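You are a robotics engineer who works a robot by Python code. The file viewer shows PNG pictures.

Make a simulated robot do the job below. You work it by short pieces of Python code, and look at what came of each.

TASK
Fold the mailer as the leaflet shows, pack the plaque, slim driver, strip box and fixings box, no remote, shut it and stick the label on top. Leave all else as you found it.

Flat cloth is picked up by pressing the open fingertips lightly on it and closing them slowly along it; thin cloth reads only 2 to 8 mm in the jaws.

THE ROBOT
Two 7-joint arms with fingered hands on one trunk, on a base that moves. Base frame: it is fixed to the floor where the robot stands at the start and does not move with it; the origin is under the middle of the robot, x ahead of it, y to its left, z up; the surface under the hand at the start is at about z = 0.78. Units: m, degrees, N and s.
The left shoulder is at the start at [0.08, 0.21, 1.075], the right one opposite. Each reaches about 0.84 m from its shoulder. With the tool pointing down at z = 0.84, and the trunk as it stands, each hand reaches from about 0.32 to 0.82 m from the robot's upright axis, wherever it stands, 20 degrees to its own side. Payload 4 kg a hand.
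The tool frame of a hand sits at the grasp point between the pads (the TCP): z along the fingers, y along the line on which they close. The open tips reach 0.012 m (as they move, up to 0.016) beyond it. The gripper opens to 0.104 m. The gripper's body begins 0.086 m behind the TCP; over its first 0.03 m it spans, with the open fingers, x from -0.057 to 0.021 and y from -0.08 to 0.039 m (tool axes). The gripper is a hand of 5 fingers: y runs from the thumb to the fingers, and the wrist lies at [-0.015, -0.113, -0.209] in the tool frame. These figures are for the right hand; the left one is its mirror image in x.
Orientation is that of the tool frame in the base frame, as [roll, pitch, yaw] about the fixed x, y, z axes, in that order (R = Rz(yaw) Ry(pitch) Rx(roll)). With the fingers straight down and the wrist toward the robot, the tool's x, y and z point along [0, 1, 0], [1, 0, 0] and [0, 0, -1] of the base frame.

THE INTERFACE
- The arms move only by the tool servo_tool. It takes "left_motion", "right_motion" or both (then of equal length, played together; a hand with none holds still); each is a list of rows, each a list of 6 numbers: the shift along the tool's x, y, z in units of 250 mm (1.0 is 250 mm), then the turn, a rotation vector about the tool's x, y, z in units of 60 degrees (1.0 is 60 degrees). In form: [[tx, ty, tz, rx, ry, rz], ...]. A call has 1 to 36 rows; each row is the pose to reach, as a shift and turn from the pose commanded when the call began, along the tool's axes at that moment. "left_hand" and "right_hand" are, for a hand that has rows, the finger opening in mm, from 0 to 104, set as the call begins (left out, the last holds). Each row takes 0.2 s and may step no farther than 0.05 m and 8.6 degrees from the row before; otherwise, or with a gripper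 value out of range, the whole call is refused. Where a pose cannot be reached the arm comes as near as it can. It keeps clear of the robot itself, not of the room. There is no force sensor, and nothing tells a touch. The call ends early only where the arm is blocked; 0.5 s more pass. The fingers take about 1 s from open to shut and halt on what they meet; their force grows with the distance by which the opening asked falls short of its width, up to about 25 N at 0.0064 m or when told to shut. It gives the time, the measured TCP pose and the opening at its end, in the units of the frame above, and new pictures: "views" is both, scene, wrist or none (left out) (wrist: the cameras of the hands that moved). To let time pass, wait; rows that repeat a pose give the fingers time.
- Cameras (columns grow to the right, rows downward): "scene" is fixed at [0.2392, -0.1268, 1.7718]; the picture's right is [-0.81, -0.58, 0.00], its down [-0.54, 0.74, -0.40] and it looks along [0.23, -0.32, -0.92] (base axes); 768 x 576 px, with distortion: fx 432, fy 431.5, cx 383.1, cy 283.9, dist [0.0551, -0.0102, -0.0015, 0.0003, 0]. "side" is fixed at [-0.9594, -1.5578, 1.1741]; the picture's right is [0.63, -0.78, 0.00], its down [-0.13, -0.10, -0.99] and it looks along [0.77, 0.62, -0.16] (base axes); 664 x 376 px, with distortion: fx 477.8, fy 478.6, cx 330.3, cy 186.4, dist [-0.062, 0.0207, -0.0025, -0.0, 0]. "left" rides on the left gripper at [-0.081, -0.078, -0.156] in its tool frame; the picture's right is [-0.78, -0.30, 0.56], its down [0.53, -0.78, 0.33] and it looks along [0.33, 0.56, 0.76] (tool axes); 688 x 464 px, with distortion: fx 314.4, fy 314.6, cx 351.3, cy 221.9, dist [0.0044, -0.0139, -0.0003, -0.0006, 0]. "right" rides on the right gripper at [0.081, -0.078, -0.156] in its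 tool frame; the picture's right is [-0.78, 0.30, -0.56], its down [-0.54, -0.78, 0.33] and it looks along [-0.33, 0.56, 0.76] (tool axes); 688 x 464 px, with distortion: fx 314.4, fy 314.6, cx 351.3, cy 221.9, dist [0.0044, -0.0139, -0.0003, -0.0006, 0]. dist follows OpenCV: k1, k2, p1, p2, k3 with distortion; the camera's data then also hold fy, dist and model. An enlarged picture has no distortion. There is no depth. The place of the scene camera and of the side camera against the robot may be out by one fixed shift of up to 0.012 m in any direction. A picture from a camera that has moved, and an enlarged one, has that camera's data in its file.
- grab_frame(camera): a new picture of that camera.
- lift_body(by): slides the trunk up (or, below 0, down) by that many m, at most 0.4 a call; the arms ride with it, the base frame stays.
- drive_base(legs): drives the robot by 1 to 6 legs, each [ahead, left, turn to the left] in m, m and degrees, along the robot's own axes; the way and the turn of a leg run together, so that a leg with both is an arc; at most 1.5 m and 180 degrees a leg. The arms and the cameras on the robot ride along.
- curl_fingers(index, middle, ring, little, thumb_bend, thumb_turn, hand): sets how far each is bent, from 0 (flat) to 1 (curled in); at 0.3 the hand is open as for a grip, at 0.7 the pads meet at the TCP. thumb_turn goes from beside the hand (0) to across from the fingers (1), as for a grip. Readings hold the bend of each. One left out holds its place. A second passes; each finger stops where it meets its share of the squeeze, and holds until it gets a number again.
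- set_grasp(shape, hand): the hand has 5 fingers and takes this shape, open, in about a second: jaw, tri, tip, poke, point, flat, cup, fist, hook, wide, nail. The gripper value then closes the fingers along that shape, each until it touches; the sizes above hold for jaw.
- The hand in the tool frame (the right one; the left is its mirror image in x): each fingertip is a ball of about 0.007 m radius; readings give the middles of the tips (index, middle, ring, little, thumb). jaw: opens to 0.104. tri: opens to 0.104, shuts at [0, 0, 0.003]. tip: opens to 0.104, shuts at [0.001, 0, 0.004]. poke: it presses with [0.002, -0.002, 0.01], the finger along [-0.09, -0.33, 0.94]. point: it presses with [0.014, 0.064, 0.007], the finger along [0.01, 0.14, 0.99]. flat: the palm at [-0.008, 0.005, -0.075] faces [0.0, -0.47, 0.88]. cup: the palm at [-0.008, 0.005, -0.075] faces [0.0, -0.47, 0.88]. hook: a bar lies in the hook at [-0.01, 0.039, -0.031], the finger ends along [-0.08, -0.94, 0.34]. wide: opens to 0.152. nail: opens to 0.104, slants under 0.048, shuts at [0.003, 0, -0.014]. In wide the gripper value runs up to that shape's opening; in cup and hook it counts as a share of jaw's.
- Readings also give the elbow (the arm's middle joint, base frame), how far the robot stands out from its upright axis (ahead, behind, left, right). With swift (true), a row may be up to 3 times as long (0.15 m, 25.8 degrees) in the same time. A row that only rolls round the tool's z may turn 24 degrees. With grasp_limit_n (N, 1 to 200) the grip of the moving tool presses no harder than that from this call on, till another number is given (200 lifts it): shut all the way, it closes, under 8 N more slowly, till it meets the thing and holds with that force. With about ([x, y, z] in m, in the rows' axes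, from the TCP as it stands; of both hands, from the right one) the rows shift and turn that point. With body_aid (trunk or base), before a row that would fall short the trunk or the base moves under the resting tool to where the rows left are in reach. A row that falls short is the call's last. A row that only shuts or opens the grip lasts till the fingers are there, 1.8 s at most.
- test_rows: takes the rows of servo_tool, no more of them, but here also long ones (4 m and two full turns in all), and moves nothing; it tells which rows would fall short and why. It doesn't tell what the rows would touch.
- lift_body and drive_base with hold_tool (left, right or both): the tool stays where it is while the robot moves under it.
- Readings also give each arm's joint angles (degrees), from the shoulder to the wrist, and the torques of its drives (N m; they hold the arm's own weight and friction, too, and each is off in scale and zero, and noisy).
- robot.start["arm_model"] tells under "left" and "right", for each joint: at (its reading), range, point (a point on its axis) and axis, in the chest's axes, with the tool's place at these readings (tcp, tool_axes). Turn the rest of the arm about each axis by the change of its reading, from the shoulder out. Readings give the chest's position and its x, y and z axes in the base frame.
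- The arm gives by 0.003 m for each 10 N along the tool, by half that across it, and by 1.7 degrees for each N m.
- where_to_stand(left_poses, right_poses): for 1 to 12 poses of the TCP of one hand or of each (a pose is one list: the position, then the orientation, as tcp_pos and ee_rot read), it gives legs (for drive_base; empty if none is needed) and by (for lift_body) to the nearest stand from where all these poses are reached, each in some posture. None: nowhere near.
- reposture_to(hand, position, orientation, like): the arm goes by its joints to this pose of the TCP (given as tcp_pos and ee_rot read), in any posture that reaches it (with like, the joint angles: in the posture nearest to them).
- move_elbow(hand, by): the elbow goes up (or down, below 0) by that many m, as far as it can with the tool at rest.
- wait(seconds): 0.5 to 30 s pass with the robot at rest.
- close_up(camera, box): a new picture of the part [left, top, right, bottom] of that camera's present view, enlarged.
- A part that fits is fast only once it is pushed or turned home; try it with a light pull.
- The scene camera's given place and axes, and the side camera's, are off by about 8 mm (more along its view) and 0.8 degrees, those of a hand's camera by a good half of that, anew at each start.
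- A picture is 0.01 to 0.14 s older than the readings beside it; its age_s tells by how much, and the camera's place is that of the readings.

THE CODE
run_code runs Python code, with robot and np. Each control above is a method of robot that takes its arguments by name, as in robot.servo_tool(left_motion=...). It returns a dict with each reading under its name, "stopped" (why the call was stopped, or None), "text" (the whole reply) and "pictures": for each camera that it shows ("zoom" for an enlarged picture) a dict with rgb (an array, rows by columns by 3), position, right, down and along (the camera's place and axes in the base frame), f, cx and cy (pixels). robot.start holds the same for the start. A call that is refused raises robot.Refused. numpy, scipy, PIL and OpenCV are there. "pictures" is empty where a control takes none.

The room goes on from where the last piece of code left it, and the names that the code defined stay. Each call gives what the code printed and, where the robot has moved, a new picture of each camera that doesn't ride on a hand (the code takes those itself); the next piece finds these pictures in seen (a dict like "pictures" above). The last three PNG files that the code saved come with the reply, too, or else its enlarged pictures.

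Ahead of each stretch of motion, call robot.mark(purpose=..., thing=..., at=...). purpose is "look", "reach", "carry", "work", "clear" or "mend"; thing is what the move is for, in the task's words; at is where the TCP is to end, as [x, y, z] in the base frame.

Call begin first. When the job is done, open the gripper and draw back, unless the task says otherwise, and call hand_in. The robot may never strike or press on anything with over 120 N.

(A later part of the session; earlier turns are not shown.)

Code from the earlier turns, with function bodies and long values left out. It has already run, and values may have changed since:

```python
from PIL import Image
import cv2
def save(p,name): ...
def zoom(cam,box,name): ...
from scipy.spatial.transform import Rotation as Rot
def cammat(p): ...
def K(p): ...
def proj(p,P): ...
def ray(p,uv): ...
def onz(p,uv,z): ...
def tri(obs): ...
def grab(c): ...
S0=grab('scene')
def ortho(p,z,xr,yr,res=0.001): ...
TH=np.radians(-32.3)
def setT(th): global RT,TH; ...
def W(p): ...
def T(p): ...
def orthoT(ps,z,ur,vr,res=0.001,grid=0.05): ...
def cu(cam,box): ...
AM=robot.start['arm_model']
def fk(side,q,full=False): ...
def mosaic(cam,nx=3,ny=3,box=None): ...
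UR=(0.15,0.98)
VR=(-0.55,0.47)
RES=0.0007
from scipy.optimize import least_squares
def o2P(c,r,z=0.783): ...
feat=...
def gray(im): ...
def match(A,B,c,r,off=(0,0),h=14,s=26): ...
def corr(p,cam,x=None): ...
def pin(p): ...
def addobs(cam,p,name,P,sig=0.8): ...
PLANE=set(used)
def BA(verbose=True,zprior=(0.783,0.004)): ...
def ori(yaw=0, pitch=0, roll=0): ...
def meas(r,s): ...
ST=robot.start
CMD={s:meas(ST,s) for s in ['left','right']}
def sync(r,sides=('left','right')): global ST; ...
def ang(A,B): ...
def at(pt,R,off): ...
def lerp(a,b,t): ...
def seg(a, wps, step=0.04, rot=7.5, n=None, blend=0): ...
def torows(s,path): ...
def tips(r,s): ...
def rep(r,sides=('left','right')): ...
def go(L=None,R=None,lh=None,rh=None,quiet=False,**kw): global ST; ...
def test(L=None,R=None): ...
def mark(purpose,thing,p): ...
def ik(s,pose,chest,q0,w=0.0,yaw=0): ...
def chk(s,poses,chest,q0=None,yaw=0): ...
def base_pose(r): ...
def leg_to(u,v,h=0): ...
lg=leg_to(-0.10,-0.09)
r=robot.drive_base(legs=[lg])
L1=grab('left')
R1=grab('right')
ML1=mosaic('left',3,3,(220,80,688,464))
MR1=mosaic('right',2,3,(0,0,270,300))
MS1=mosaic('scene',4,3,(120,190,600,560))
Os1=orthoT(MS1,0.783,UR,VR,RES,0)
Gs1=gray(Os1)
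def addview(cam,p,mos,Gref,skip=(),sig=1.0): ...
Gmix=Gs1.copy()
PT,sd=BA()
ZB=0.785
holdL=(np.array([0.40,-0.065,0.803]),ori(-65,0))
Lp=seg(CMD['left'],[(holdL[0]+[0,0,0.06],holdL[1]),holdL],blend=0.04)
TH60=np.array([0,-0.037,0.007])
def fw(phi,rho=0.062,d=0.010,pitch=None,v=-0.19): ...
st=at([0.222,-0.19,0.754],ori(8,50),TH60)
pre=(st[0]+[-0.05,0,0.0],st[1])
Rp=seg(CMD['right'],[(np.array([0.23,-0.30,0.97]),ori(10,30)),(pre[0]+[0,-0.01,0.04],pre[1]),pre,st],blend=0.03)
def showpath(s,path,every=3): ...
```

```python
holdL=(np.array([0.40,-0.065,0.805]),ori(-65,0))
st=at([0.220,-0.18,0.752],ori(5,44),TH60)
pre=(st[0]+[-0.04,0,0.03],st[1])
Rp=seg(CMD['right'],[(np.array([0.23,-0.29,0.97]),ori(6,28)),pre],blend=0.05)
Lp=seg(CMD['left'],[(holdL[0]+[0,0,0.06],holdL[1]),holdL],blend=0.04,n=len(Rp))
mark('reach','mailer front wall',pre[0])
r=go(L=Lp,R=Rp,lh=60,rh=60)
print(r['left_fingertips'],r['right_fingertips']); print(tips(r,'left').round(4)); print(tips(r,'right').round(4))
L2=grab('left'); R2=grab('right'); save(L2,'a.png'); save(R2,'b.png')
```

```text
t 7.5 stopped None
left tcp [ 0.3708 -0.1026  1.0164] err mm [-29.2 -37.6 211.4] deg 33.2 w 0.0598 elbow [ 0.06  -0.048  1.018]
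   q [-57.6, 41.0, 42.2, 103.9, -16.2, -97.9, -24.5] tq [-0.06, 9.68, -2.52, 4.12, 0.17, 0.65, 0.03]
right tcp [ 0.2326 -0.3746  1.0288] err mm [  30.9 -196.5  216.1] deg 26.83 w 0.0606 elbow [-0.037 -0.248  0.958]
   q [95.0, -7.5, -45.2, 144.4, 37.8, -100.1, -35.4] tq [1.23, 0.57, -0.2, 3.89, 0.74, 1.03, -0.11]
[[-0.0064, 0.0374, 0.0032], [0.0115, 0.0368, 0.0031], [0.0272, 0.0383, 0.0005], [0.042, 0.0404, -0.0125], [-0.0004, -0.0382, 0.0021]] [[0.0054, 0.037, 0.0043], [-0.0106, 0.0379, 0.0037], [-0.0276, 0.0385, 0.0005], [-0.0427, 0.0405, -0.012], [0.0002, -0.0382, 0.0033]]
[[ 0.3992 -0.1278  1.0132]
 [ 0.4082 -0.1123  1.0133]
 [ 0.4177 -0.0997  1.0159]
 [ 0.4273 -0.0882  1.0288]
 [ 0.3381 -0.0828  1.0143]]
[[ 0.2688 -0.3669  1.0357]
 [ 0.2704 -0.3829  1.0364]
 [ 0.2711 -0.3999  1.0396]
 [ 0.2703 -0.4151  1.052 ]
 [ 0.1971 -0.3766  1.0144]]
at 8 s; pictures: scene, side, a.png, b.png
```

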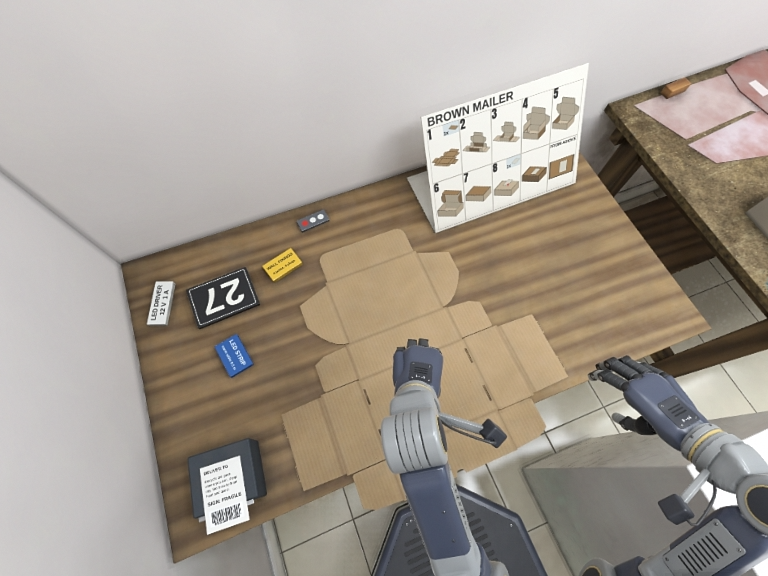

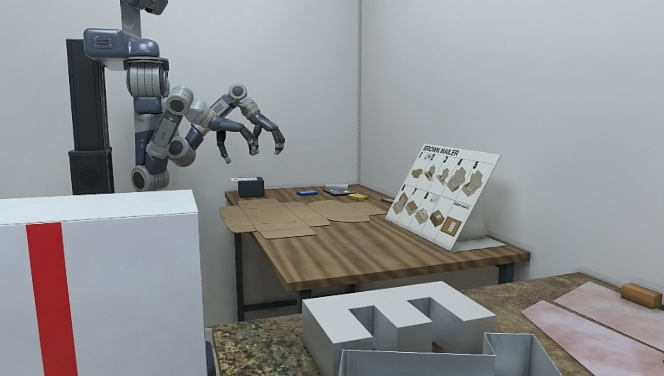

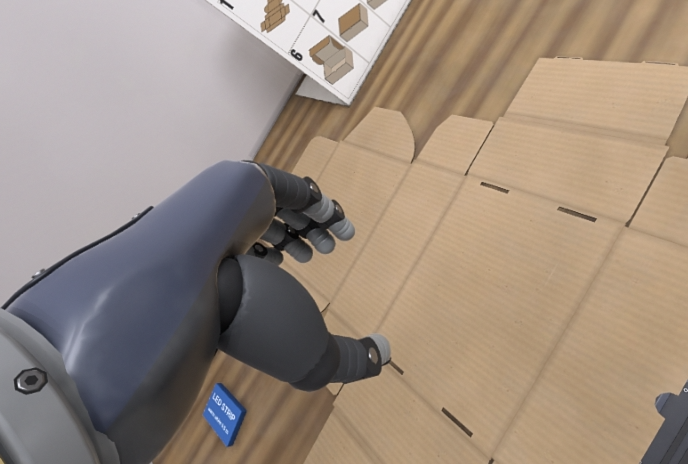

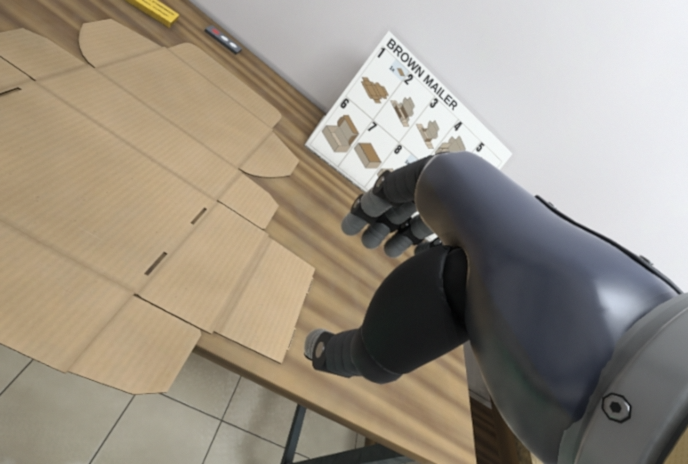

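```python
print(r['text']); print(r.keys()); print(len(Rp))
for i,(p,R) in enumerate(Rp): print(i+1,p.round(3),Lp[i][0].round(3))
```

```text
time: 7.5
left_tcp_pos: [0.2586, -0.2849, 1.0164]
left_ee_rot: [180.0, 0.1, 25.9]
left_grip_width: 0.0598
left_shape: jaw
left_bend: [0.47, 0.47, 0.47, 0.47, 0.47, 0.99]
left_fingertips: [[-0.0064, 0.0374, 0.0032], [0.0115, 0.0368, 0.0031], [0.0272, 0.0383, 0.0005], [0.042, 0.0404, -0.0125], [-0.0004, -0.0382, 0.0021]]
left_joint angles: [-57.6, 41.0, 42.2, 103.9, -16.2, -97.9, -24.5]
left_joint torques: [-0.06, 9.68, -2.52, 4.12, 0.17, 0.65, 0.03]
left_elbow: [0.0249, -0.0726, 1.0185]
right_tcp_pos: [-0.0036, -0.4409, 1.0288]
right_ee_rot: [162.8, -0.3, 61.3]
right_grip_width: 0.0606
right_shape: jaw
right_bend: [0.47, 0.47, 0.47, 0.47, 0.47, 1.0]
right_fingertips: [[0.0054, 0.037, 0.0043], [-0.0106, 0.0379, 0.0037], [-0.0276, 0.0385, 0.0005], [-0.0427, 0.0405, -0.012], [0.0002, -0.0382, 0.0033]]
right_joint angles: [95.0, -7.5, -45.2, 144.4, 37.8, -100.1, -35.4]
right_joint torques: [1.23, 0.57, -0.2, 3.89, 0.74, 1.03, -0.11]
right_elbow: [-0.164, -0.1899, 0.9581]
right hand out of reach, approached as far as the arm can: row 5 (row 5: the arm would meet the robot's body; short by 0.023 m and 2.0 degrees)
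left joints allow a turn about the tool's z of: [50.0, -190.0]
right joints allow a turn about the tool's z of: [0.0, -240.0]
trunk travel left (down, up): [-0.628, 0.212]
robot x, y, heading: [-0.1341, -0.0188, -33.3]
stands out: [0.549, 0.27, 0.3, 0.361]
chest position: [-0.1343, -0.0205, 1.2537]
chest axes: [[0.839, -0.5441, -0.0016], [0.5441, 0.839, 0.0008], [0.0009, -0.0015, 1.0]]
dict_keys(['stopped', 'text', 'time', 'left_tcp_pos', 'left_ee_rot', 'left_grip_width', 'left_shape', 'left_bend', 'left_fingertips', 'left_joint angles', 'left_joint torques', 'left_elbow', 'right_tcp_pos', 'right_ee_rot', 'right_grip_width', 'right_shape', 'right_bend', 'right_fingertips', 'right_joint angles', 'right_joint torques', 'right_elbow', 'right hand out of reach, approached as far as the arm can', "left joints allow a turn about the tool's z of", "right joints allow a turn about the tool's z of", 'trunk travel left (down, up)', 'robot x, y, heading', 'stands out', 'chest position', 'chest axes', 'pictures'])
12
1 [ 0.233 -0.487  1.103] [ 0.35  -0.133  1.132]
2 [ 0.233 -0.454  1.081] [ 0.355 -0.126  1.103]
3 [ 0.232 -0.422  1.059] [ 0.361 -0.118  1.075]
4 [ 0.232 -0.389  1.037] [ 0.366 -0.111  1.046]
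5 [ 0.231 -0.357  1.015] [ 0.371 -0.104  1.017]
6 [ 0.231 -0.324  0.993] [ 0.377 -0.096  0.989]
7 [ 0.228 -0.294  0.968] [ 0.382 -0.089  0.96 ]
8 [ 0.224 -0.268  0.939] [ 0.388 -0.082  0.931]
9 [ 0.219 -0.246  0.908] [ 0.393 -0.075  0.903]
10 [ 0.213 -0.223  0.876] [ 0.398 -0.068  0.871]
11 [ 0.207 -0.201  0.844] [ 0.4   -0.065  0.838]
12 [ 0.202 -0.178  0.813] [ 0.4   -0.065  0.805]
at 8 s; pictures: none, as the robot has not moved
```

```python
sync(r,('right',)); CMD['left']=Lp[4]
def go(L=None,R=None,lh=None,rh=None,quiet=False,**kw):
    global ST
    n=max(len(L or []),len(R or [])); paths={}
    for s,p in [('left',L),('right',R)]:
        if p: paths[s]=list(p)+[p[-1]]*(n-len(p))
    for i in range(0,n,36):
        a=dict(kw)
        for s,p in paths.items():
            a[s+'_motion']=torows(s,p[i:i+36]); h={'left':lh,'right':rh}[s]
            if h is not None and i==0: a[s+'_hand']=h
        r=robot.servo_tool(**a); ST=r
        for s,p in paths.items(): CMD[s]=p[i:i+36][-1]
        odd=[k for k in r if k not in robot.start and 'allow a turn' not in k]
        for k in odd: print('NOTE',k,r[k])
        r['short']=any('out of reach' in k for k in odd) or bool(r['stopped'])
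        if r['short']:
            for s,p in paths.items():
                m=meas(r,s); d=[np.linalg.norm(q[0]-m[0])+ang(q[1],m[1])*0.002 for q in p[i:i+36]]; j=int(np.argmin(d))
                CMD[s]=p[i+j] if d[j]<0.003 else m
                print('SHORT',s,'nearest row',i+j+1,round(d[j],4))
            break
    if not quiet: rep(r,tuple(paths))
    return r
def chest_now():
    return T(ST['chest position']),base_pose(ST)[1]
def ike(s,pose,elb,chest=None,yaw=None,seeds=None):
    c,y=chest_now(); chest=c if chest is None else np.array(chest); yaw=y if yaw is None else yaw
    Rc=Rot.from_euler('z',yaw,degrees=True).as_matrix()
    p=Rc.T@(pose[0]-chest); R=Rc.T@pose[1]; e=Rc.T@(np.array(elb)-chest); lo,hi=np.array(AM[s]['range']).T
    def f(q):
        P,A,pts,_=fk(s,q,True); return np.r_[(P-p)*1000,Rot.from_matrix(A@R.T).as_rotvec()*300,(pts[3]-e)*5]
    best=None; sg=1 if s=='right' else -1
    for q0 in seeds or [ST[s+'_joint angles'],[60*sg,40,-50*sg,90,0,-60,0],[-40*sg,-30,40*sg,90,0,-60,0],[90*sg,30,-90*sg,90,0,30,0]]:
        r_=least_squares(f,np.clip(q0,lo+.1,hi-.1),bounds=(lo,hi))
        if best is None or r_.cost<best.cost-1e-3: best=r_
    P,A,pts,_=fk(s,best.x,True)
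    return best.x,np.linalg.norm(best.fun[:6]),pts@Rc.T+chest
for e in [(-0.3,-0.3,1.0),(-0.2,-0.45,1.05),(0,-0.55,1.05),(0.2,-0.45,1.1)]:
    q,er,pts=ike('right',pre,e); print(q.round(0),round(er,1),pts[3].round(3),pts[5].round(3))
p2=seg(CMD['right'],[(np.array([0.26,-0.33,0.95]),ori(6,24)),pre],blend=0.05)
test(R=p2+seg(pre,[st])+[fw(a,v=-0.18) for a in range(0,130,10)])
```

```text
[ -0. -45. -18.  94.  17.  33. -26.] 0.0 [-0.254 -0.302  1.055] [-0.023 -0.213  0.884]
[-39. -38. -14.  94.  64.  51. -55.] 0.0 [-0.181 -0.424  1.028] [-0.023 -0.213  0.884]
[-99. -34.   3.  94.  99.  84. -60.] 0.0 [-0.005 -0.482  1.017] [-0.023 -0.213  0.885]
[-107.  -34.    6.   94.  104.   89.  -59.] 0.0 [ 0.022 -0.478  1.018] [-0.023 -0.213  0.885]
every row is in reach
right fingertips at the last pose, as now bent (base frame): [[0.223, -0.337, 0.877], [0.216, -0.352, 0.877], [0.209, -0.367, 0.881], [0.199, -0.38, 0.893], [0.158, -0.314, 0.846]]
at 8 s; pictures: scene, side
```

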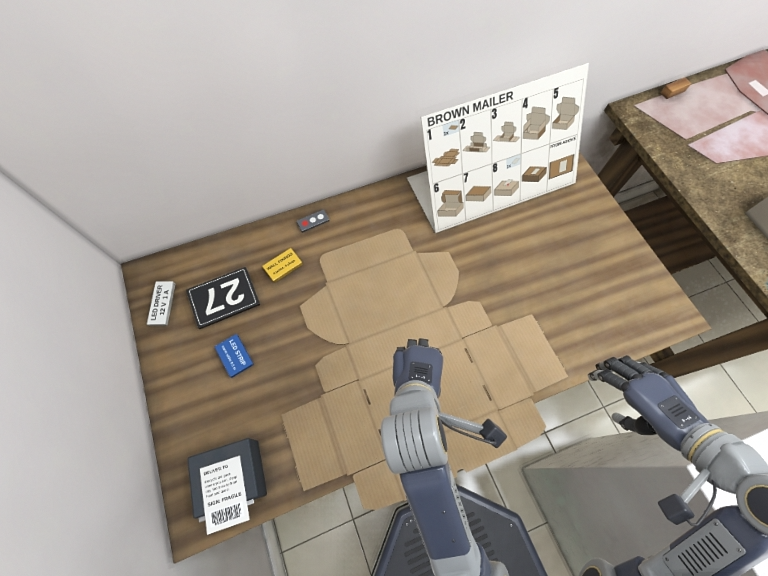

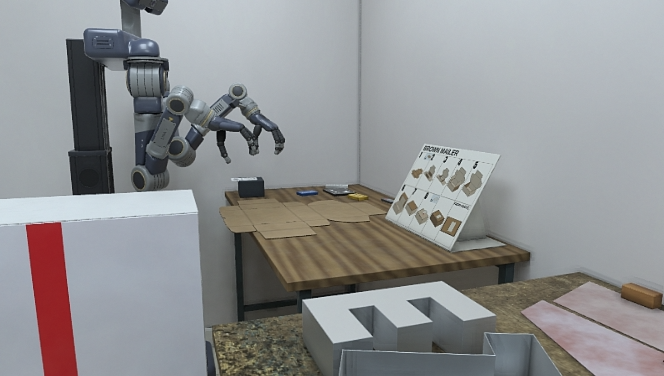

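```python
mid=(np.array([0.205,-0.20,0.89]),ori(5,40))
qm,er,pts=ike('right',mid,(-0.3,-0.33,1.0)); print(qm.round(0),er,pts[3].round(3))
def simjoint(s,q1,n=8):
    c,y=chest_now(); Rc=Rot.from_euler('z',y,degrees=True).as_matrix(); q0=np.array(ST[s+'_joint angles'])
    for t in np.linspace(0,1,n+1):
        P,A,pts,_=fk(s,q0+(q1-q0)*t,True); print(round(t,2),'tcp',(Rc@P+c).round(3),'elbow',(Rc@pts[3]+c).round(3),'wrist',(Rc@pts[5]+c).round(3))
simjoint('right',qm)
def baseposeargs(pose):
    return dict(position=[float(v) for v in W(pose[0])],orientation=[float(v) for v in Rot.from_matrix(RT@pose[1]).as_euler('xyz',degrees=True)])
a=addview('left',L2,mosaic('left',3,3,(280,40,688,464)),Gs1,sig=1.3); b=addview('right',R2,mosaic('right',3,3,(0,0,330,400)),Gs1,sig=1.3)
PT,sd=BA(); print(sd)
for n in ['j','k','p','sl1','sr1','sr4','n','l','a']:
    if n in PT: print(n,T(PT[n]).round(4))
```

```text
[ -9. -52. -15. 116.  46.  21. -53.] 0.001807506934793143 [-0.274 -0.34   1.086]
0.0 tcp [ 0.23  -0.374  1.032] elbow [-0.036 -0.245  0.959] wrist [ 0.06  -0.399  1.198]
0.12 tcp [ 0.279 -0.341  1.043] elbow [-0.051 -0.219  0.965] wrist [ 0.085 -0.385  1.175]
0.25 tcp [ 0.312 -0.303  1.047] elbow [-0.077 -0.199  0.975] wrist [ 0.105 -0.362  1.149]
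0.38 tcp [ 0.33  -0.265  1.039] elbow [-0.113 -0.189  0.987] wrist [ 0.116 -0.332  1.121]
0.5 tcp [ 0.331 -0.23   1.021] elbow [-0.153 -0.192  1.003] wrist [ 0.114 -0.298  1.091]
0.62 tcp [ 0.317 -0.201  0.991] elbow [-0.195 -0.21   1.02 ] wrist [ 0.098 -0.266  1.06 ]
0.75 tcp [ 0.288 -0.184  0.956] elbow [-0.231 -0.242  1.04 ] wrist [ 0.069 -0.241  1.03 ]
0.88 tcp [ 0.249 -0.182  0.92 ] elbow [-0.259 -0.286  1.062] wrist [ 0.03  -0.229  1.002]
1.0 tcp [ 0.205 -0.2    0.89 ] elbow [-0.274 -0.34   1.086] wrist [-0.014 -0.234  0.977]
b -3.1 -1.0 | g -3.1 -0.6 | h -2.9 -0.1 | sl2 -3.1 -1.5 | sl3 -3.3 -2.0 | sl4 -3.2 -1.0 | l -1.8 -1.8 | m -3.0 -2.0 | o -3.2 0.3 | s -2.9 -1.4 | t -3.3 -1.8 | left 11
c -2.3 1.5 | d -0.7 2.1 | e -1.8 1.5 | f -1.8 2.8 | g -1.8 1.3 | h -1.4 2.9 | sl1 -1.4 1.7 | j -0.8 2.8 | l -2.8 0.4 | m -2.6 1.3 | n -3.2 1.5 | o -1.7 1.8 | s -1.9 1.1 | t -2.6 1.0 | u -1.9 1.9 | right 15
rms 0.3794833241721604 z 0.7827822885158463 0.0010521216842739288
scene [-1.5  4.1 -3.8] [ 0.03  0.4  -0.19] [2.8 3.4 1.5]
side [7.5 0.3 0.9] [0.04 0.01 0.03] [4.1 3.3 4.3]
left [-1.2  0.6  6.4] [ 0.1  -0.13 -0.01] [0.9 0.8 0.8]
right [3.6 1.4 7.5] [-0.13 -0.19  0.32] [0.9 0.7 0.8]
[0.00065695 0.00068319 0.00106883]
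j [ 0.4619 -0.0038  0.7827]
p [ 0.2855 -0.0037  0.7828]
sl1 [ 0.4374 -0.007   0.7828]
sr1 [ 0.4377 -0.2608  0.7828]
sr4 [ 0.31   -0.2609  0.7828]
n [ 0.7927 -0.022   0.7828]
l [ 0.2934 -0.4488  0.7828]
a [0.4546 0.1799 0.7828]
at 8 s; pictures: 133_zoom.png, 134_zoom.png, 135_zoom.png
```

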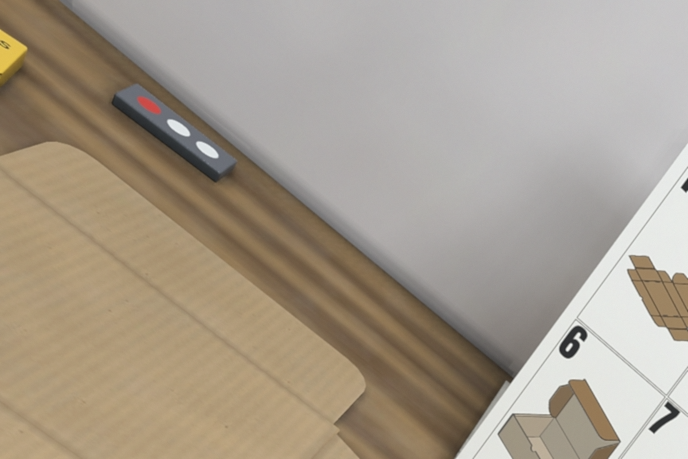

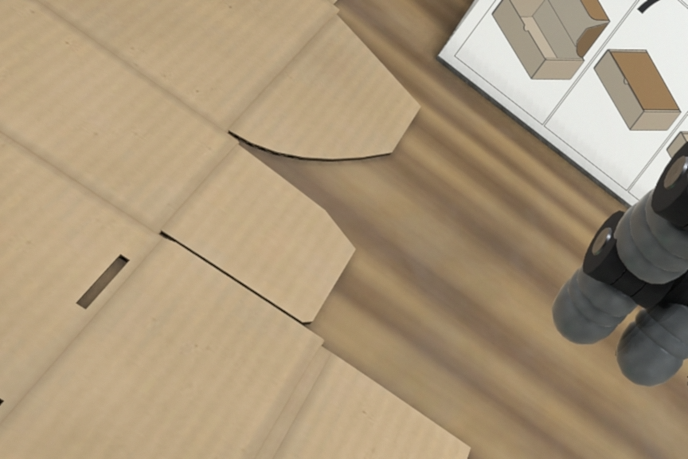

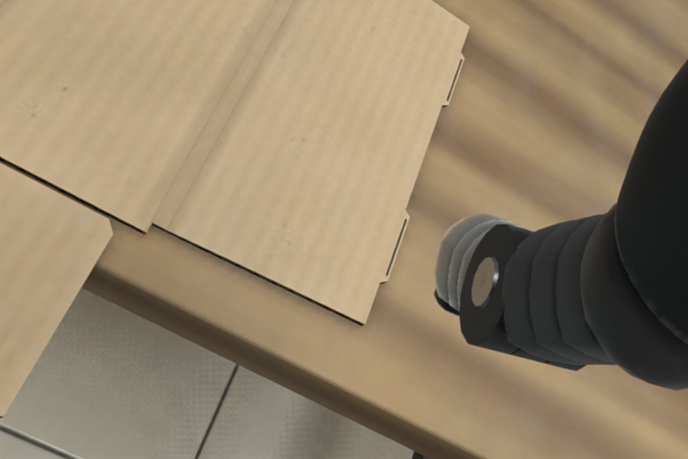

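```python
ZB=0.783
holdL=(np.array([0.402,-0.065,0.7905]),ori(-65,0))
mark('reach','mailer floor, to hold it',holdL[0])
Lp=seg(CMD['left'],[(holdL[0]+[0,0,0.06],holdL[1]),(holdL[0]+[0,0,0.012],holdL[1])],blend=0.04)+[holdL]
r=go(L=Lp); print(r['left_fingertips']); print(tips(r,'left').round(4))
mark('reach','mailer front wall',mid[0])
r=robot.reposture_to(hand='right',like=[float(v) for v in qm],**baseposeargs(mid)); ST=r; CMD['right']=mid; rep(r)
save(grab('left'),'a.png'); save(grab('right'),'b.png')
```

```text
t 9.4 stopped None
left tcp [ 0.4015 -0.0634  0.7963] err mm [-0.5  1.6  5.8] deg 0.37 w 0.059 elbow [0.067 0.022 0.983]
   q [-40.7, 28.8, 48.5, 70.2, 14.1, -77.0, -72.5] tq [0.29, 7.6, -1.26, 3.03, -0.1, 0.37, -0.11]
[[-0.006, 0.0367, 0.0039], [0.0113, 0.0365, 0.0036], [0.0272, 0.0383, 0.0005], [0.042, 0.0404, -0.0125], [-0.0004, -0.0382, 0.0021]]
[[ 0.4116 -0.0992  0.7926]
 [ 0.4272 -0.0916  0.7929]
 [ 0.4424 -0.0865  0.7961]
 [ 0.4566 -0.0821  0.8092]
 [ 0.3849 -0.029   0.794 ]]
t 14.0 stopped None
left tcp [ 0.4018 -0.0633  0.7963] err mm [-0.2  1.7  5.8] deg 0.3 w 0.0597 elbow [0.067 0.021 0.982]
   q [-40.8, 28.9, 48.4, 70.2, 13.9, -77.0, -72.2] tq [0.17, 7.22, -1.53, 3.2, 0.02, 0.26, -0.17]
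right tcp [ 0.2051 -0.1994  0.8901] err mm [0.1 0.6 0.1] deg 0.25 w 0.0606 elbow [-0.278 -0.337  1.087]
   q [-7.4, -52.8, -15.1, 116.3, 42.2, 19.5, -49.9] tq [0.95, -3.45, -0.68, 6.01, -0.32, 1.03, -0.12]
at 14 s; pictures: scene, side, a.png, b.png
```

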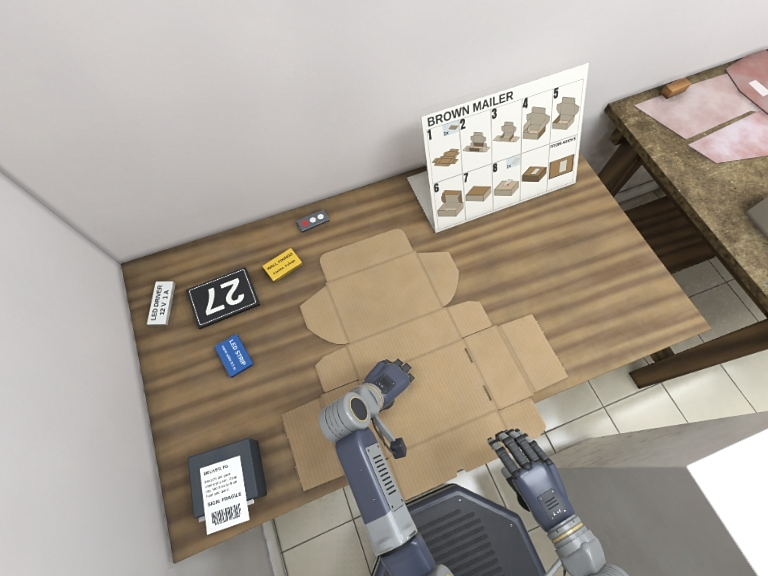

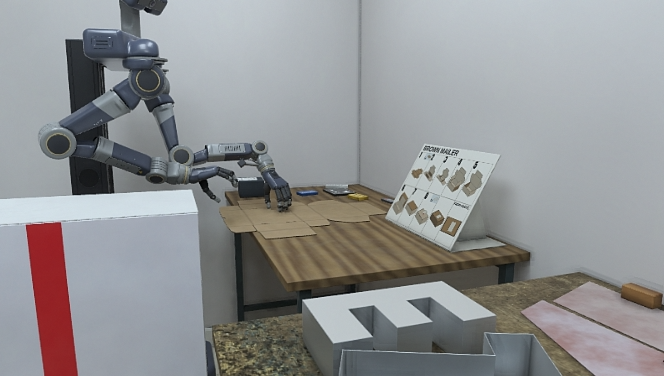

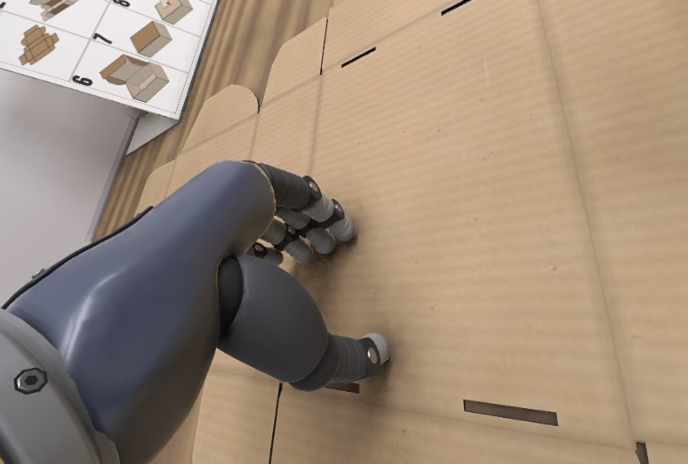

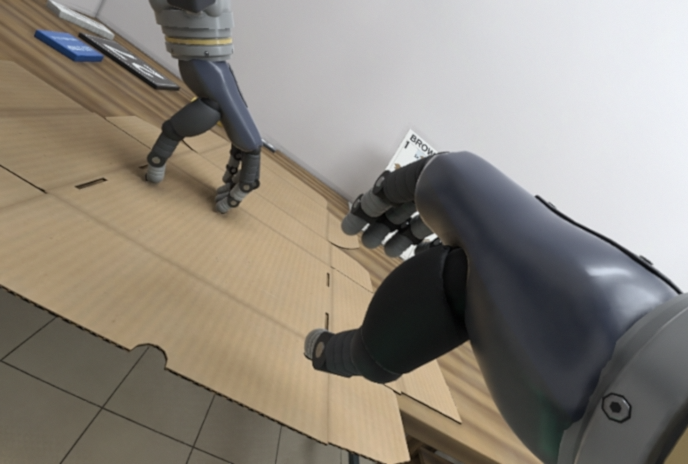

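```python
zoom('right',[135,125,275,225],'a.png'); zoom('side',[250,170,320,215],'b.png'); zoom('left',[290,170,410,270],'c.png')
```

```text
at 14 s; pictures: a.png, b.png, c.png
```

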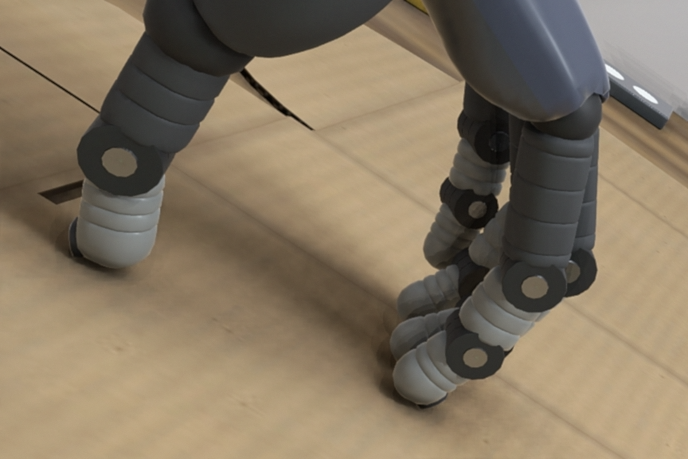

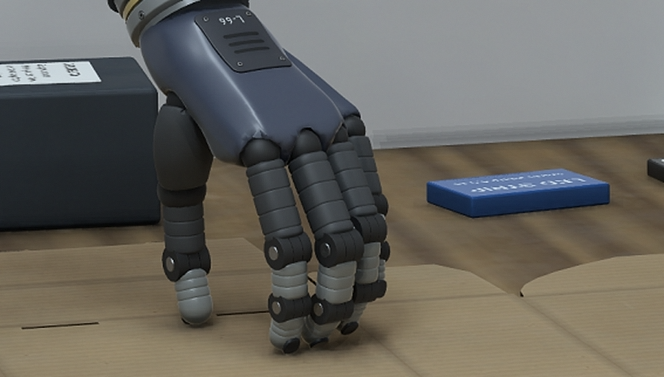

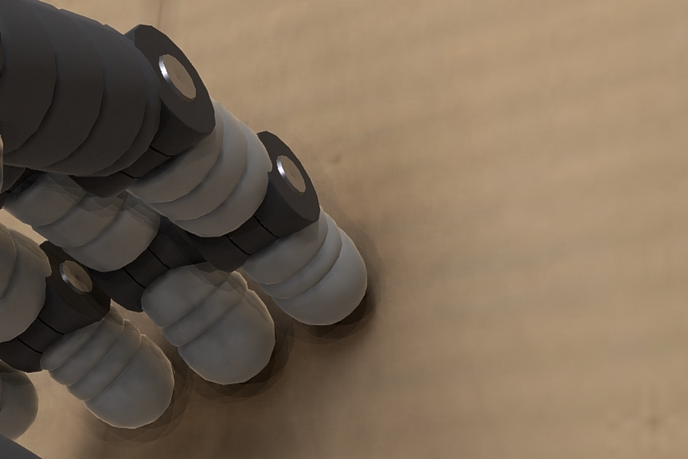

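```python
TH60=np.array([0,-0.038,0.003]); UF=0.2865; UBK=0.461; VC=-0.134
def fw(phi,rho=0.066,d=0.010,pitch=None,v=-0.18):
    f=np.radians(phi); e=np.array([-np.cos(f),0,np.sin(f)]); n=np.array([-np.sin(f),0,-np.cos(f)])
    pitch=np.interp(phi,[30,120],[50,28]) if pitch is None else pitch
    return at(np.array([UF,v,ZB])+rho*e+d*n,ori(5,pitch),TH60)
a0=at([0.178,-0.18,0.775],ori(5,50),TH60); a1=at([0.185,-0.18,0.748],ori(5,50),TH60); a2=at([0.217,-0.18,0.748],ori(5,50),TH60)
p_in=seg(CMD['right'],[a0,a1,a2],step=0.025,blend=0.012)
arc=[fw(a) for a in list(range(-5,116,10))]
back=[fw(100,pitch=29),fw(85,pitch=30),fw(65,pitch=32)]
test(R=p_in+arc+back)
mark('work','mailer front wall',arc[-1][0])
r=go(R=p_in+arc)
zoom('side',[215,165,335,240],'a.png'); save(grab('right'),'b.png'); save(grab('left'),'c.png')
```

```text
every row is in reach
right fingertips at the last pose, as now bent (base frame): [[0.174, -0.31, 0.878], [0.167, -0.325, 0.878], [0.158, -0.338, 0.881], [0.147, -0.35, 0.893], [0.115, -0.286, 0.839]]
t 19.5 stopped None
right tcp [ 0.3385 -0.1778  0.8702] err mm [ 1.5 -0.5  2. ] deg 0.23 w 0.0564 elbow [-0.159 -0.229  0.993]
   q [31.7, -27.1, -39.7, 108.5, -16.7, -20.8, -0.3] tq [0.61, -0.3, -1.69, 6.09, 0.19, 1.79, -0.07]
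at 19 s; pictures: scene, side, a.png, b.png, c.png
```

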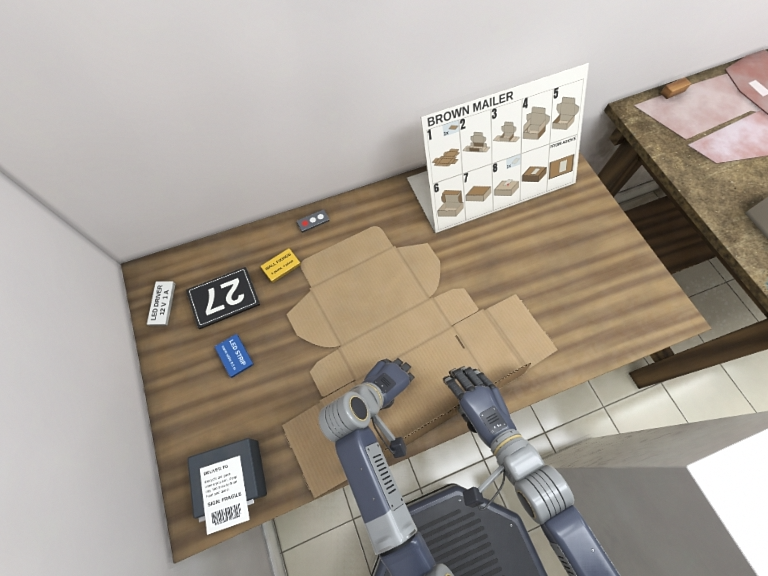

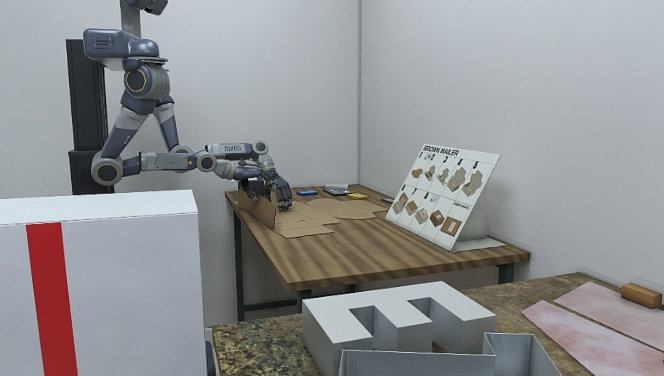

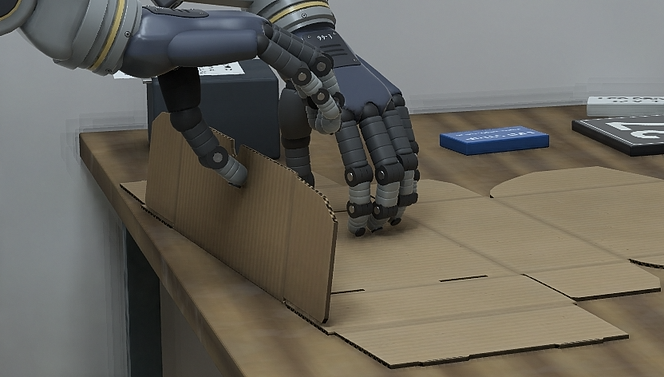

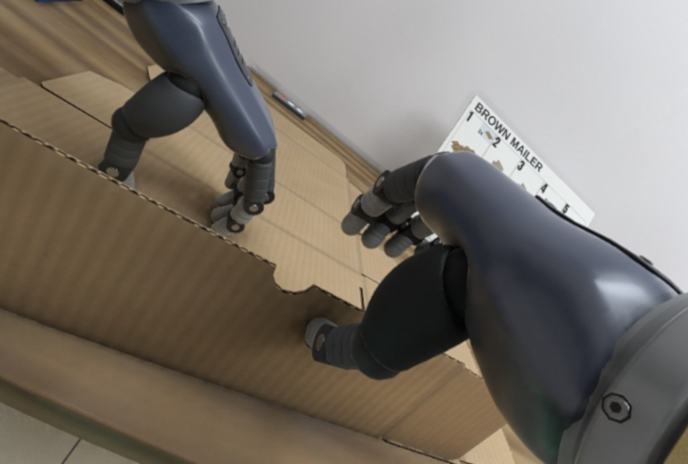

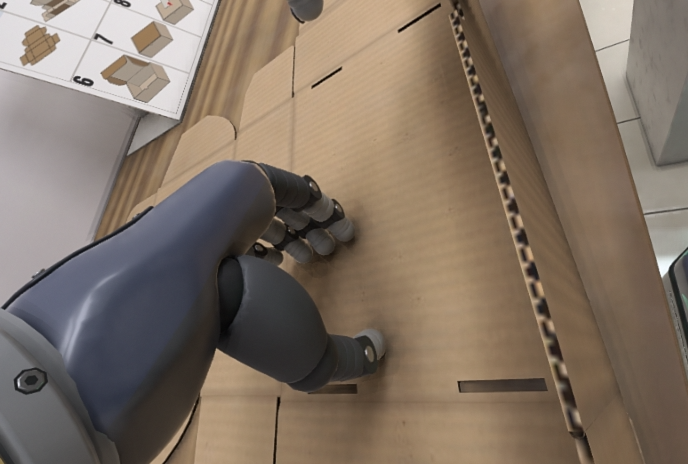

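```python
def sc2T(c,r_,z=0.783): return T(onz(corr(pin(S0),'scene'),proj(pin(S0),o2P(c,r_)),z))
pk={'base BL':(671,732),'base BR':(1044,732),'base FL':(671,982),'base FR':(1044,982),'outer end':(541,732),'spine end':(531,738),'inner end':(409,741),'inner endF':(409,972),'tab':(405,770),'tab2':(405,813),
'backtop':(672,607),'lidL':(683,607),'lidfar':(683,366),'lidfarR':(1032,366),'tuckL':(690,366),'tuckfar':(715,252),'flap0':(683,376),'flap1':(571,414),'flap2':(571,501),'flap3':(600,545),'flap4':(628,578),'flap5':(655,597),
'ear0':(671,611),'ear1':(590,616),'ear2':(555,633),'ear3':(555,723),'ear4':(560,728),'fronttop':(671,1104),'slot1':(673,766),'slot2':(680,817)}
C0=(sc2T(671,732)+sc2T(1044,982)+sc2T(671,982)+sc2T(1044,732))/4; print(C0)
for k,v in pk.items(): print(k,((sc2T(*v)-C0)[:2]*1000).round(1))
def cs(cam,box): return corr(cu(cam,box),cam)
def cm(cam,nx=3,ny=3,box=None): return [corr(p,cam) for p in mosaic(cam,nx,ny,box)]
im=orthoT(cm('scene',3,2,(220,200,600,510)),0.783,(0.2,0.92),(-0.5,0.3),0.0007); Image.fromarray(im).save('a.png')
```

```text
[ 0.37379398 -0.13472719  0.783     ]
base BL [ 87.5 131.1]
base BR [  88. -131.]
base FL [-87.8 131. ]
base FR [ -87.7 -131.1]
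outer end [ 87.3 222.2]
spine end [ 83.1 229.2]
inner end [ 80.9 314.6]
inner endF [-80.9 314.6]
tab [ 60.6 317.4]
tab2 [ 30.5 317.4]
backtop [175.1 130.4]
lidL [175.1 122.7]
lidfar [343.8 122.7]
lidfarR [ 344.8 -122.3]
tuckL [343.9 117.8]
tuckfar [423.7 100.3]
flap0 [336.8 122.7]
flap1 [310.  201.2]
flap2 [249.1 201.2]
flap3 [218.4 180.9]
flap4 [195.3 161.2]
flap5 [182.  142.3]
ear0 [172.3 131.1]
ear1 [168.6 187.9]
ear2 [156.7 212.4]
ear3 [ 93.6 212.4]
ear4 [ 90.1 208.9]
fronttop [-173.4  131. ]
slot1 [ 63.7 129.7]
slot2 [ 27.9 124.8]
at 19 s; pictures: a.png
```

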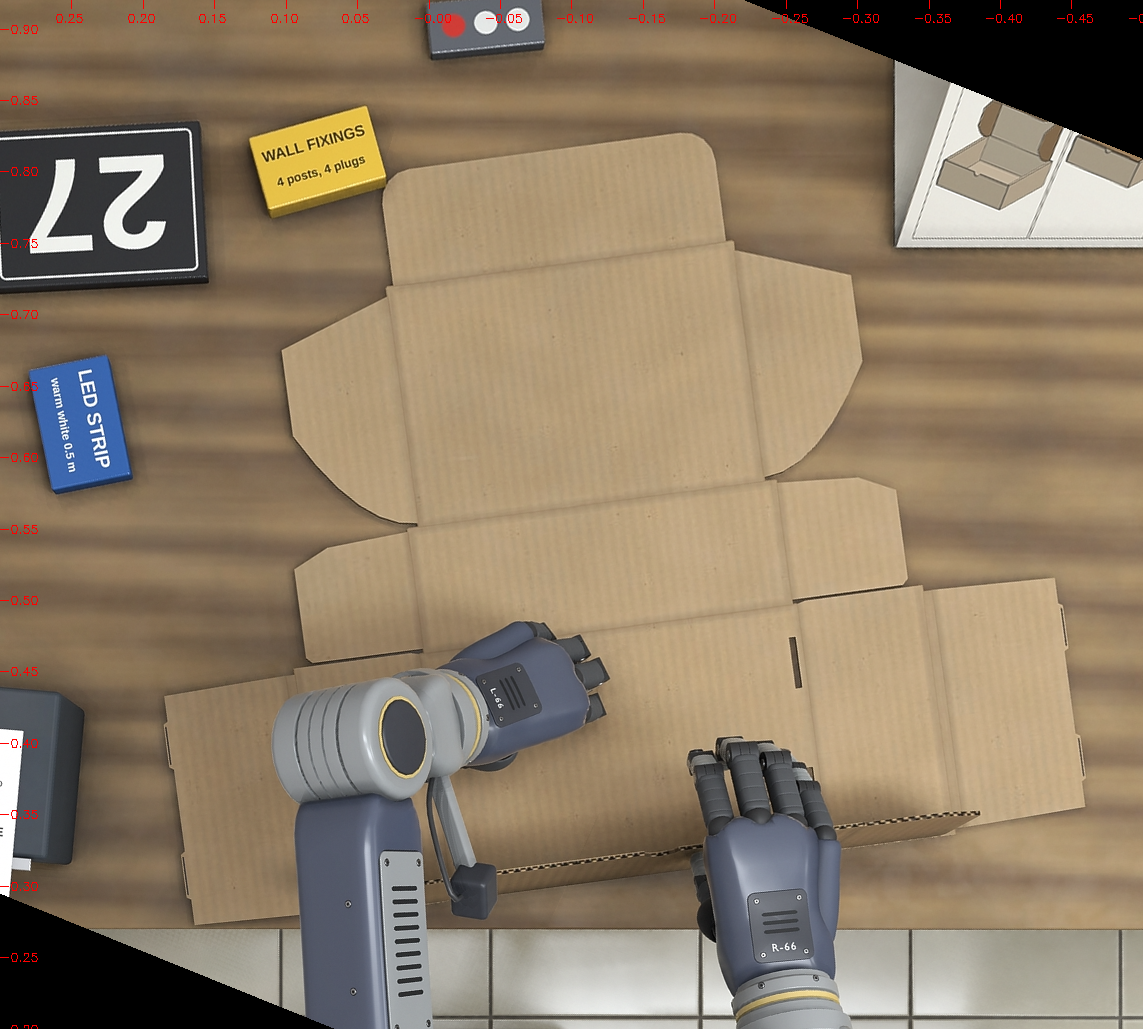

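```python
HX=0.0877; HY=0.131; HH=0.0874
def Hm(o,ax,a):
    M=np.eye(4); R=Rot.from_rotvec(np.array(ax,float)*np.radians(a)).as_matrix(); o=np.array([o[0],o[1],0.]); M[:3,:3]=R; M[:3,3]=o-R@o; return M
BOX=dict(u=0.39,v=-0.131,yaw=7.5,front=90,back=0,lid=0,tuck=0,fL=0,fR=0,eFL=0,eFR=0,eBL=0,eBR=0,oL=0,oR=0,sL=0,sR=0,iL=0,iR=0)
def frames(B):
    M=np.eye(4); M[:3,:3]=Rot.from_euler('z',B['yaw'],degrees=True).as_matrix(); M[:3,3]=[B['u'],B['v'],ZB]
    F={'base':M}
    F['front']=M@Hm((-HX,0),(0,1,0),B['front']); F['back']=M@Hm((HX,0),(0,-1,0),B['back'])
    F['lid']=F['back']@Hm((0.1751,0),(0,-1,0),B['lid']); F['tuck']=F['lid']@Hm((0.3443,0),(0,-1,0),B['tuck'])
    for s,g in [('L',1),('R',-1)]:
        F['f'+s]=F['lid']@Hm((0,g*0.1225),(g,0,0),B['f'+s])
        F['eF'+s]=F['front']@Hm((0,g*HY),(g,0,0),B['eF'+s]); F['eB'+s]=F['back']@Hm((0,g*HY),(g,0,0),B['eB'+s])
        F['o'+s]=M@Hm((0,g*0.1335),(g,0,0),B['o'+s]); F['s'+s]=F['o'+s]@Hm((0,g*0.2222),(g,0,0),B['s'+s]); F['i'+s]=F['s'+s]@Hm((0,g*0.2295),(g,0,0),B['i'+s])
    return F
POLY={'base':[(-HX,-HY),(HX,-HY),(HX,HY),(-HX,HY)],'front':[(-HX,-HY),(-0.1738,-HY),(-0.1738,HY),(-HX,HY)],'back':[(HX,-HY),(0.1751,-HY),(0.1751,HY),(HX,HY)],
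'lid':[(0.1751,-0.1225),(0.3443,-0.1225),(0.3443,0.1225),(0.1751,0.1225)],'tuck':[(0.3443,-0.1178),(0.406,-0.1178),(0.4185,-0.1125),(0.424,-0.1),(0.424,0.1),(0.4185,0.1125),(0.406,0.1178),(0.3443,0.1178)]}
for s,g in [('L',1),('R',-1)]:
    m=lambda L,sx=1:[(sx*x,g*y) for x,y in L]
    POLY['f'+s]=m([(0.177,0.1225),(0.182,0.1423),(0.1953,0.1612),(0.2184,0.1809),(0.2491,0.2012),(0.310,0.2012),(0.337,0.1225)])
    ear=[(0.0901,HY),(0.0901,0.2089),(0.0936,0.2124),(0.1567,0.2124),(0.1686,0.1879),(0.1723,HY)]
    POLY['eB'+s]=m(ear); POLY['eF'+s]=m(ear,-1)
    POLY['o'+s]=m([(-0.0875,0.1335),(-0.0875,0.2222),(0.0875,0.2222),(0.0875,0.1335)])
    POLY['s'+s]=m([(-0.083,0.2222),(-0.083,0.2295),(0.083,0.2295),(0.083,0.2222)])
    POLY['i'+s]=m([(-0.083,0.2295),(-0.081,0.3146),(0.081,0.3146),(0.083,0.2295)])
def bp(B,pan,xy,z=0): return (frames(B)[pan]@np.array([xy[0],xy[1],z,1]))[:3]
def overlay(p,B,name=None,only=None):
    im=p['rgb'].copy(); F=frames(B)
    for k,pl in POLY.items():
        if only and k not in only: continue
        P=np.array([[x,y,0,1] for x,y in pl+pl[:1]])@F[k].T
        Q=np.concatenate([np.linspace(P[i,:3],P[i+1,:3],8) for i in range(len(P)-1)])
        uv=proj(p,W(Q))
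        for a_,b_ in zip(uv[:-1],uv[1:]):
            if abs(a_).max()<3000 and abs(b_).max()<3000: cv2.line(im,tuple((a_*16).astype(int)),tuple((b_*16).astype(int)),(0,255,255),1,cv2.LINE_AA,4)
    if name: Image.fromarray(im).save(name)
    return im
def fitbox(B,free,obs):
    # obs: (picture, uv, panel, xy)
    def f(x):
        b=dict(B); b.update(zip(free,x)); return np.concatenate([(proj(p,W(bp(b,pan,xy)))-uv)/K(p)[0]*np.linalg.norm(W(bp(b,pan,xy))-p['position'])*1000 for p,uv,pan,xy in obs])
    s=least_squares(f,[B[k] for k in free],x_scale=[0.001 if k in 'uv' else 1 for k in free]); b=dict(B); b.update(zip(free,s.x)); print({k:round(b[k],4) for k in free},'res mm',s.fun.round(1)); return b
def fitflat(pairs):
    A=np.array([a for a,_ in pairs]); Bq=np.array([b for _,b in pairs]); a0=A.mean(0); b0=Bq.mean(0)
    H=(A-a0).T@(Bq-b0); th=np.arctan2(H[0,1]-H[1,0],H[0,0]+H[1,1]); R=np.array([[np.cos(th),-np.sin(th)],[np.sin(th),np.cos(th)]])
    t=b0-R@a0; print('flat fit',t.round(4),np.degrees(th).round(2),((A@R.T+t-Bq)*1000).round(1).tolist()); return dict(u=t[0],v=t[1],yaw=np.degrees(th))
px=lambda c,r_:(0.92-r_*0.0007,0.3-c*0.0007)
BOX.update(fitflat([((0.0809,0.3146),px(165,696)),((-0.0809,0.3146),px(194,924)),((0.0809,-0.3146),px(1055,578)),((-0.0809,-0.3146),px(1085,806)),((0.3443,0.1225),px(387,287)),((0.3443,-0.1225),px(734,241))]))
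p=cs('side',[235,175,315,235]); overlay(p,BOX,'a.png')
mark('work','mailer front wall',fw(70,pitch=32)[0])
r=go(R=[fw(100,pitch=29),fw(85,pitch=30),fw(70,pitch=32)])
p=cs('side',[235,175,315,235]); overlay(p,BOX,'b.png'); save(grab('right'),'c.png')
```

```text
flat fit [ 0.3942 -0.1374] 7.53 [[0.3, 0.6], [-0.5, -0.3], [0.2, -0.2], [-0.6, -0.4], [0.3, 0.1], [0.2, 0.1]]
t 20.6 stopped None
right tcp [ 0.2897 -0.1795  0.8678] err mm [ 4.7 -2.1  3.5] deg 0.35 w 0.06 elbow [-0.215 -0.232  1.028]
   q [22.8, -38.2, -29.7, 111.5, -15.9, -8.6, -2.7] tq [0.69, -1.24, -1.32, 5.92, 0.13, 1.35, -0.1]
at 21 s; pictures: scene, side, a.png, b.png, c.png
```

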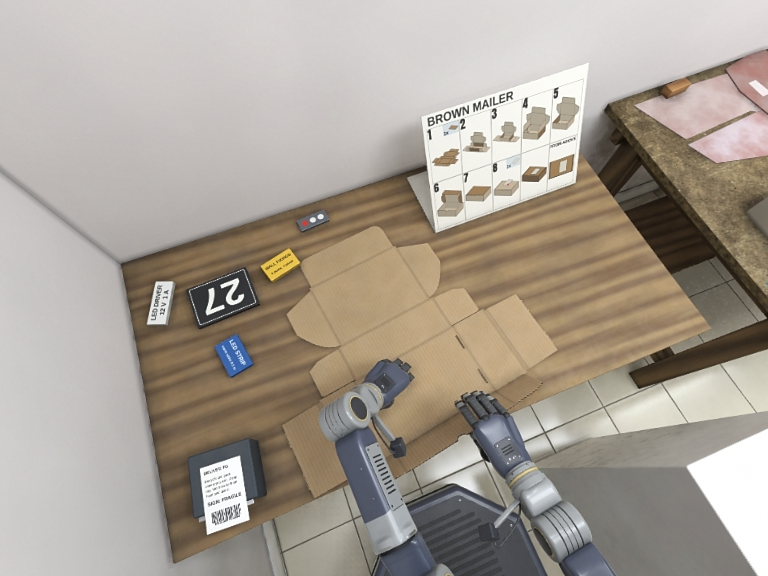

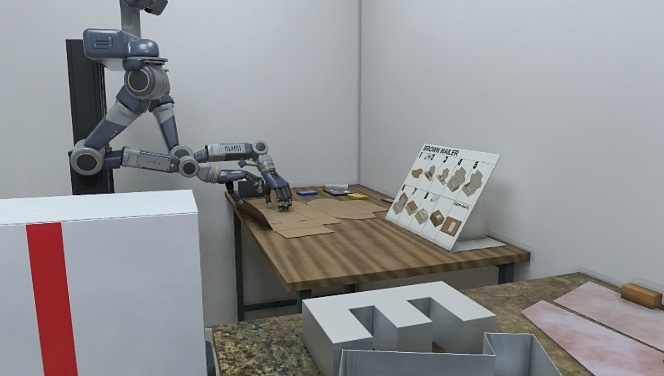

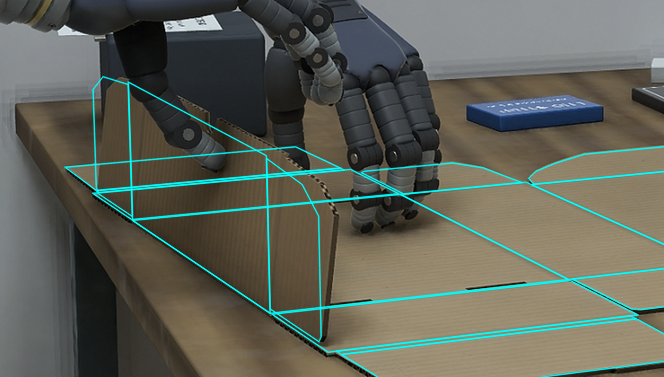

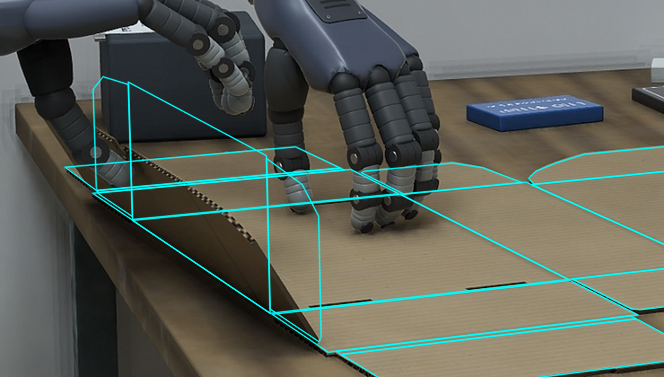

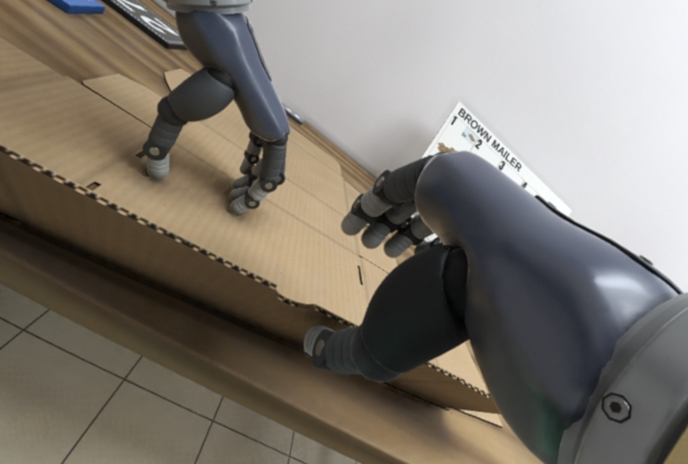

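```python
b1=fitbox(BOX,['front'],[(p,np.array([339,212]),'eFR',(-0.1567,-0.2124))])
b2=fitbox(BOX,['front'],[(p,np.array([257,238]),'eFR',(-0.1567,-0.2124))])
BOX=b2
print(tips(r,'right').round(4))
r2=robot.wait(seconds=0.5) if False else None
zoom('right',[250,270,400,400],'a.png'); overlay(corr(grab('left'),'left'),BOX,'b.png'); zoom('side',[235,178,275,208],'c.png')
```

```text
{'front': np.float64(99.2163)} res mm [-0.1  1.7]
{'front': np.float64(61.651)} res mm [-0.1 -0.1]
[[ 0.3227 -0.171   0.8839]
 [ 0.3246 -0.1869  0.8849]
 [ 0.3249 -0.2039  0.888 ]
 [ 0.3213 -0.2193  0.8997]
 [ 0.2599 -0.1826  0.8462]]
at 21 s; pictures: a.png, b.png, c.png
```

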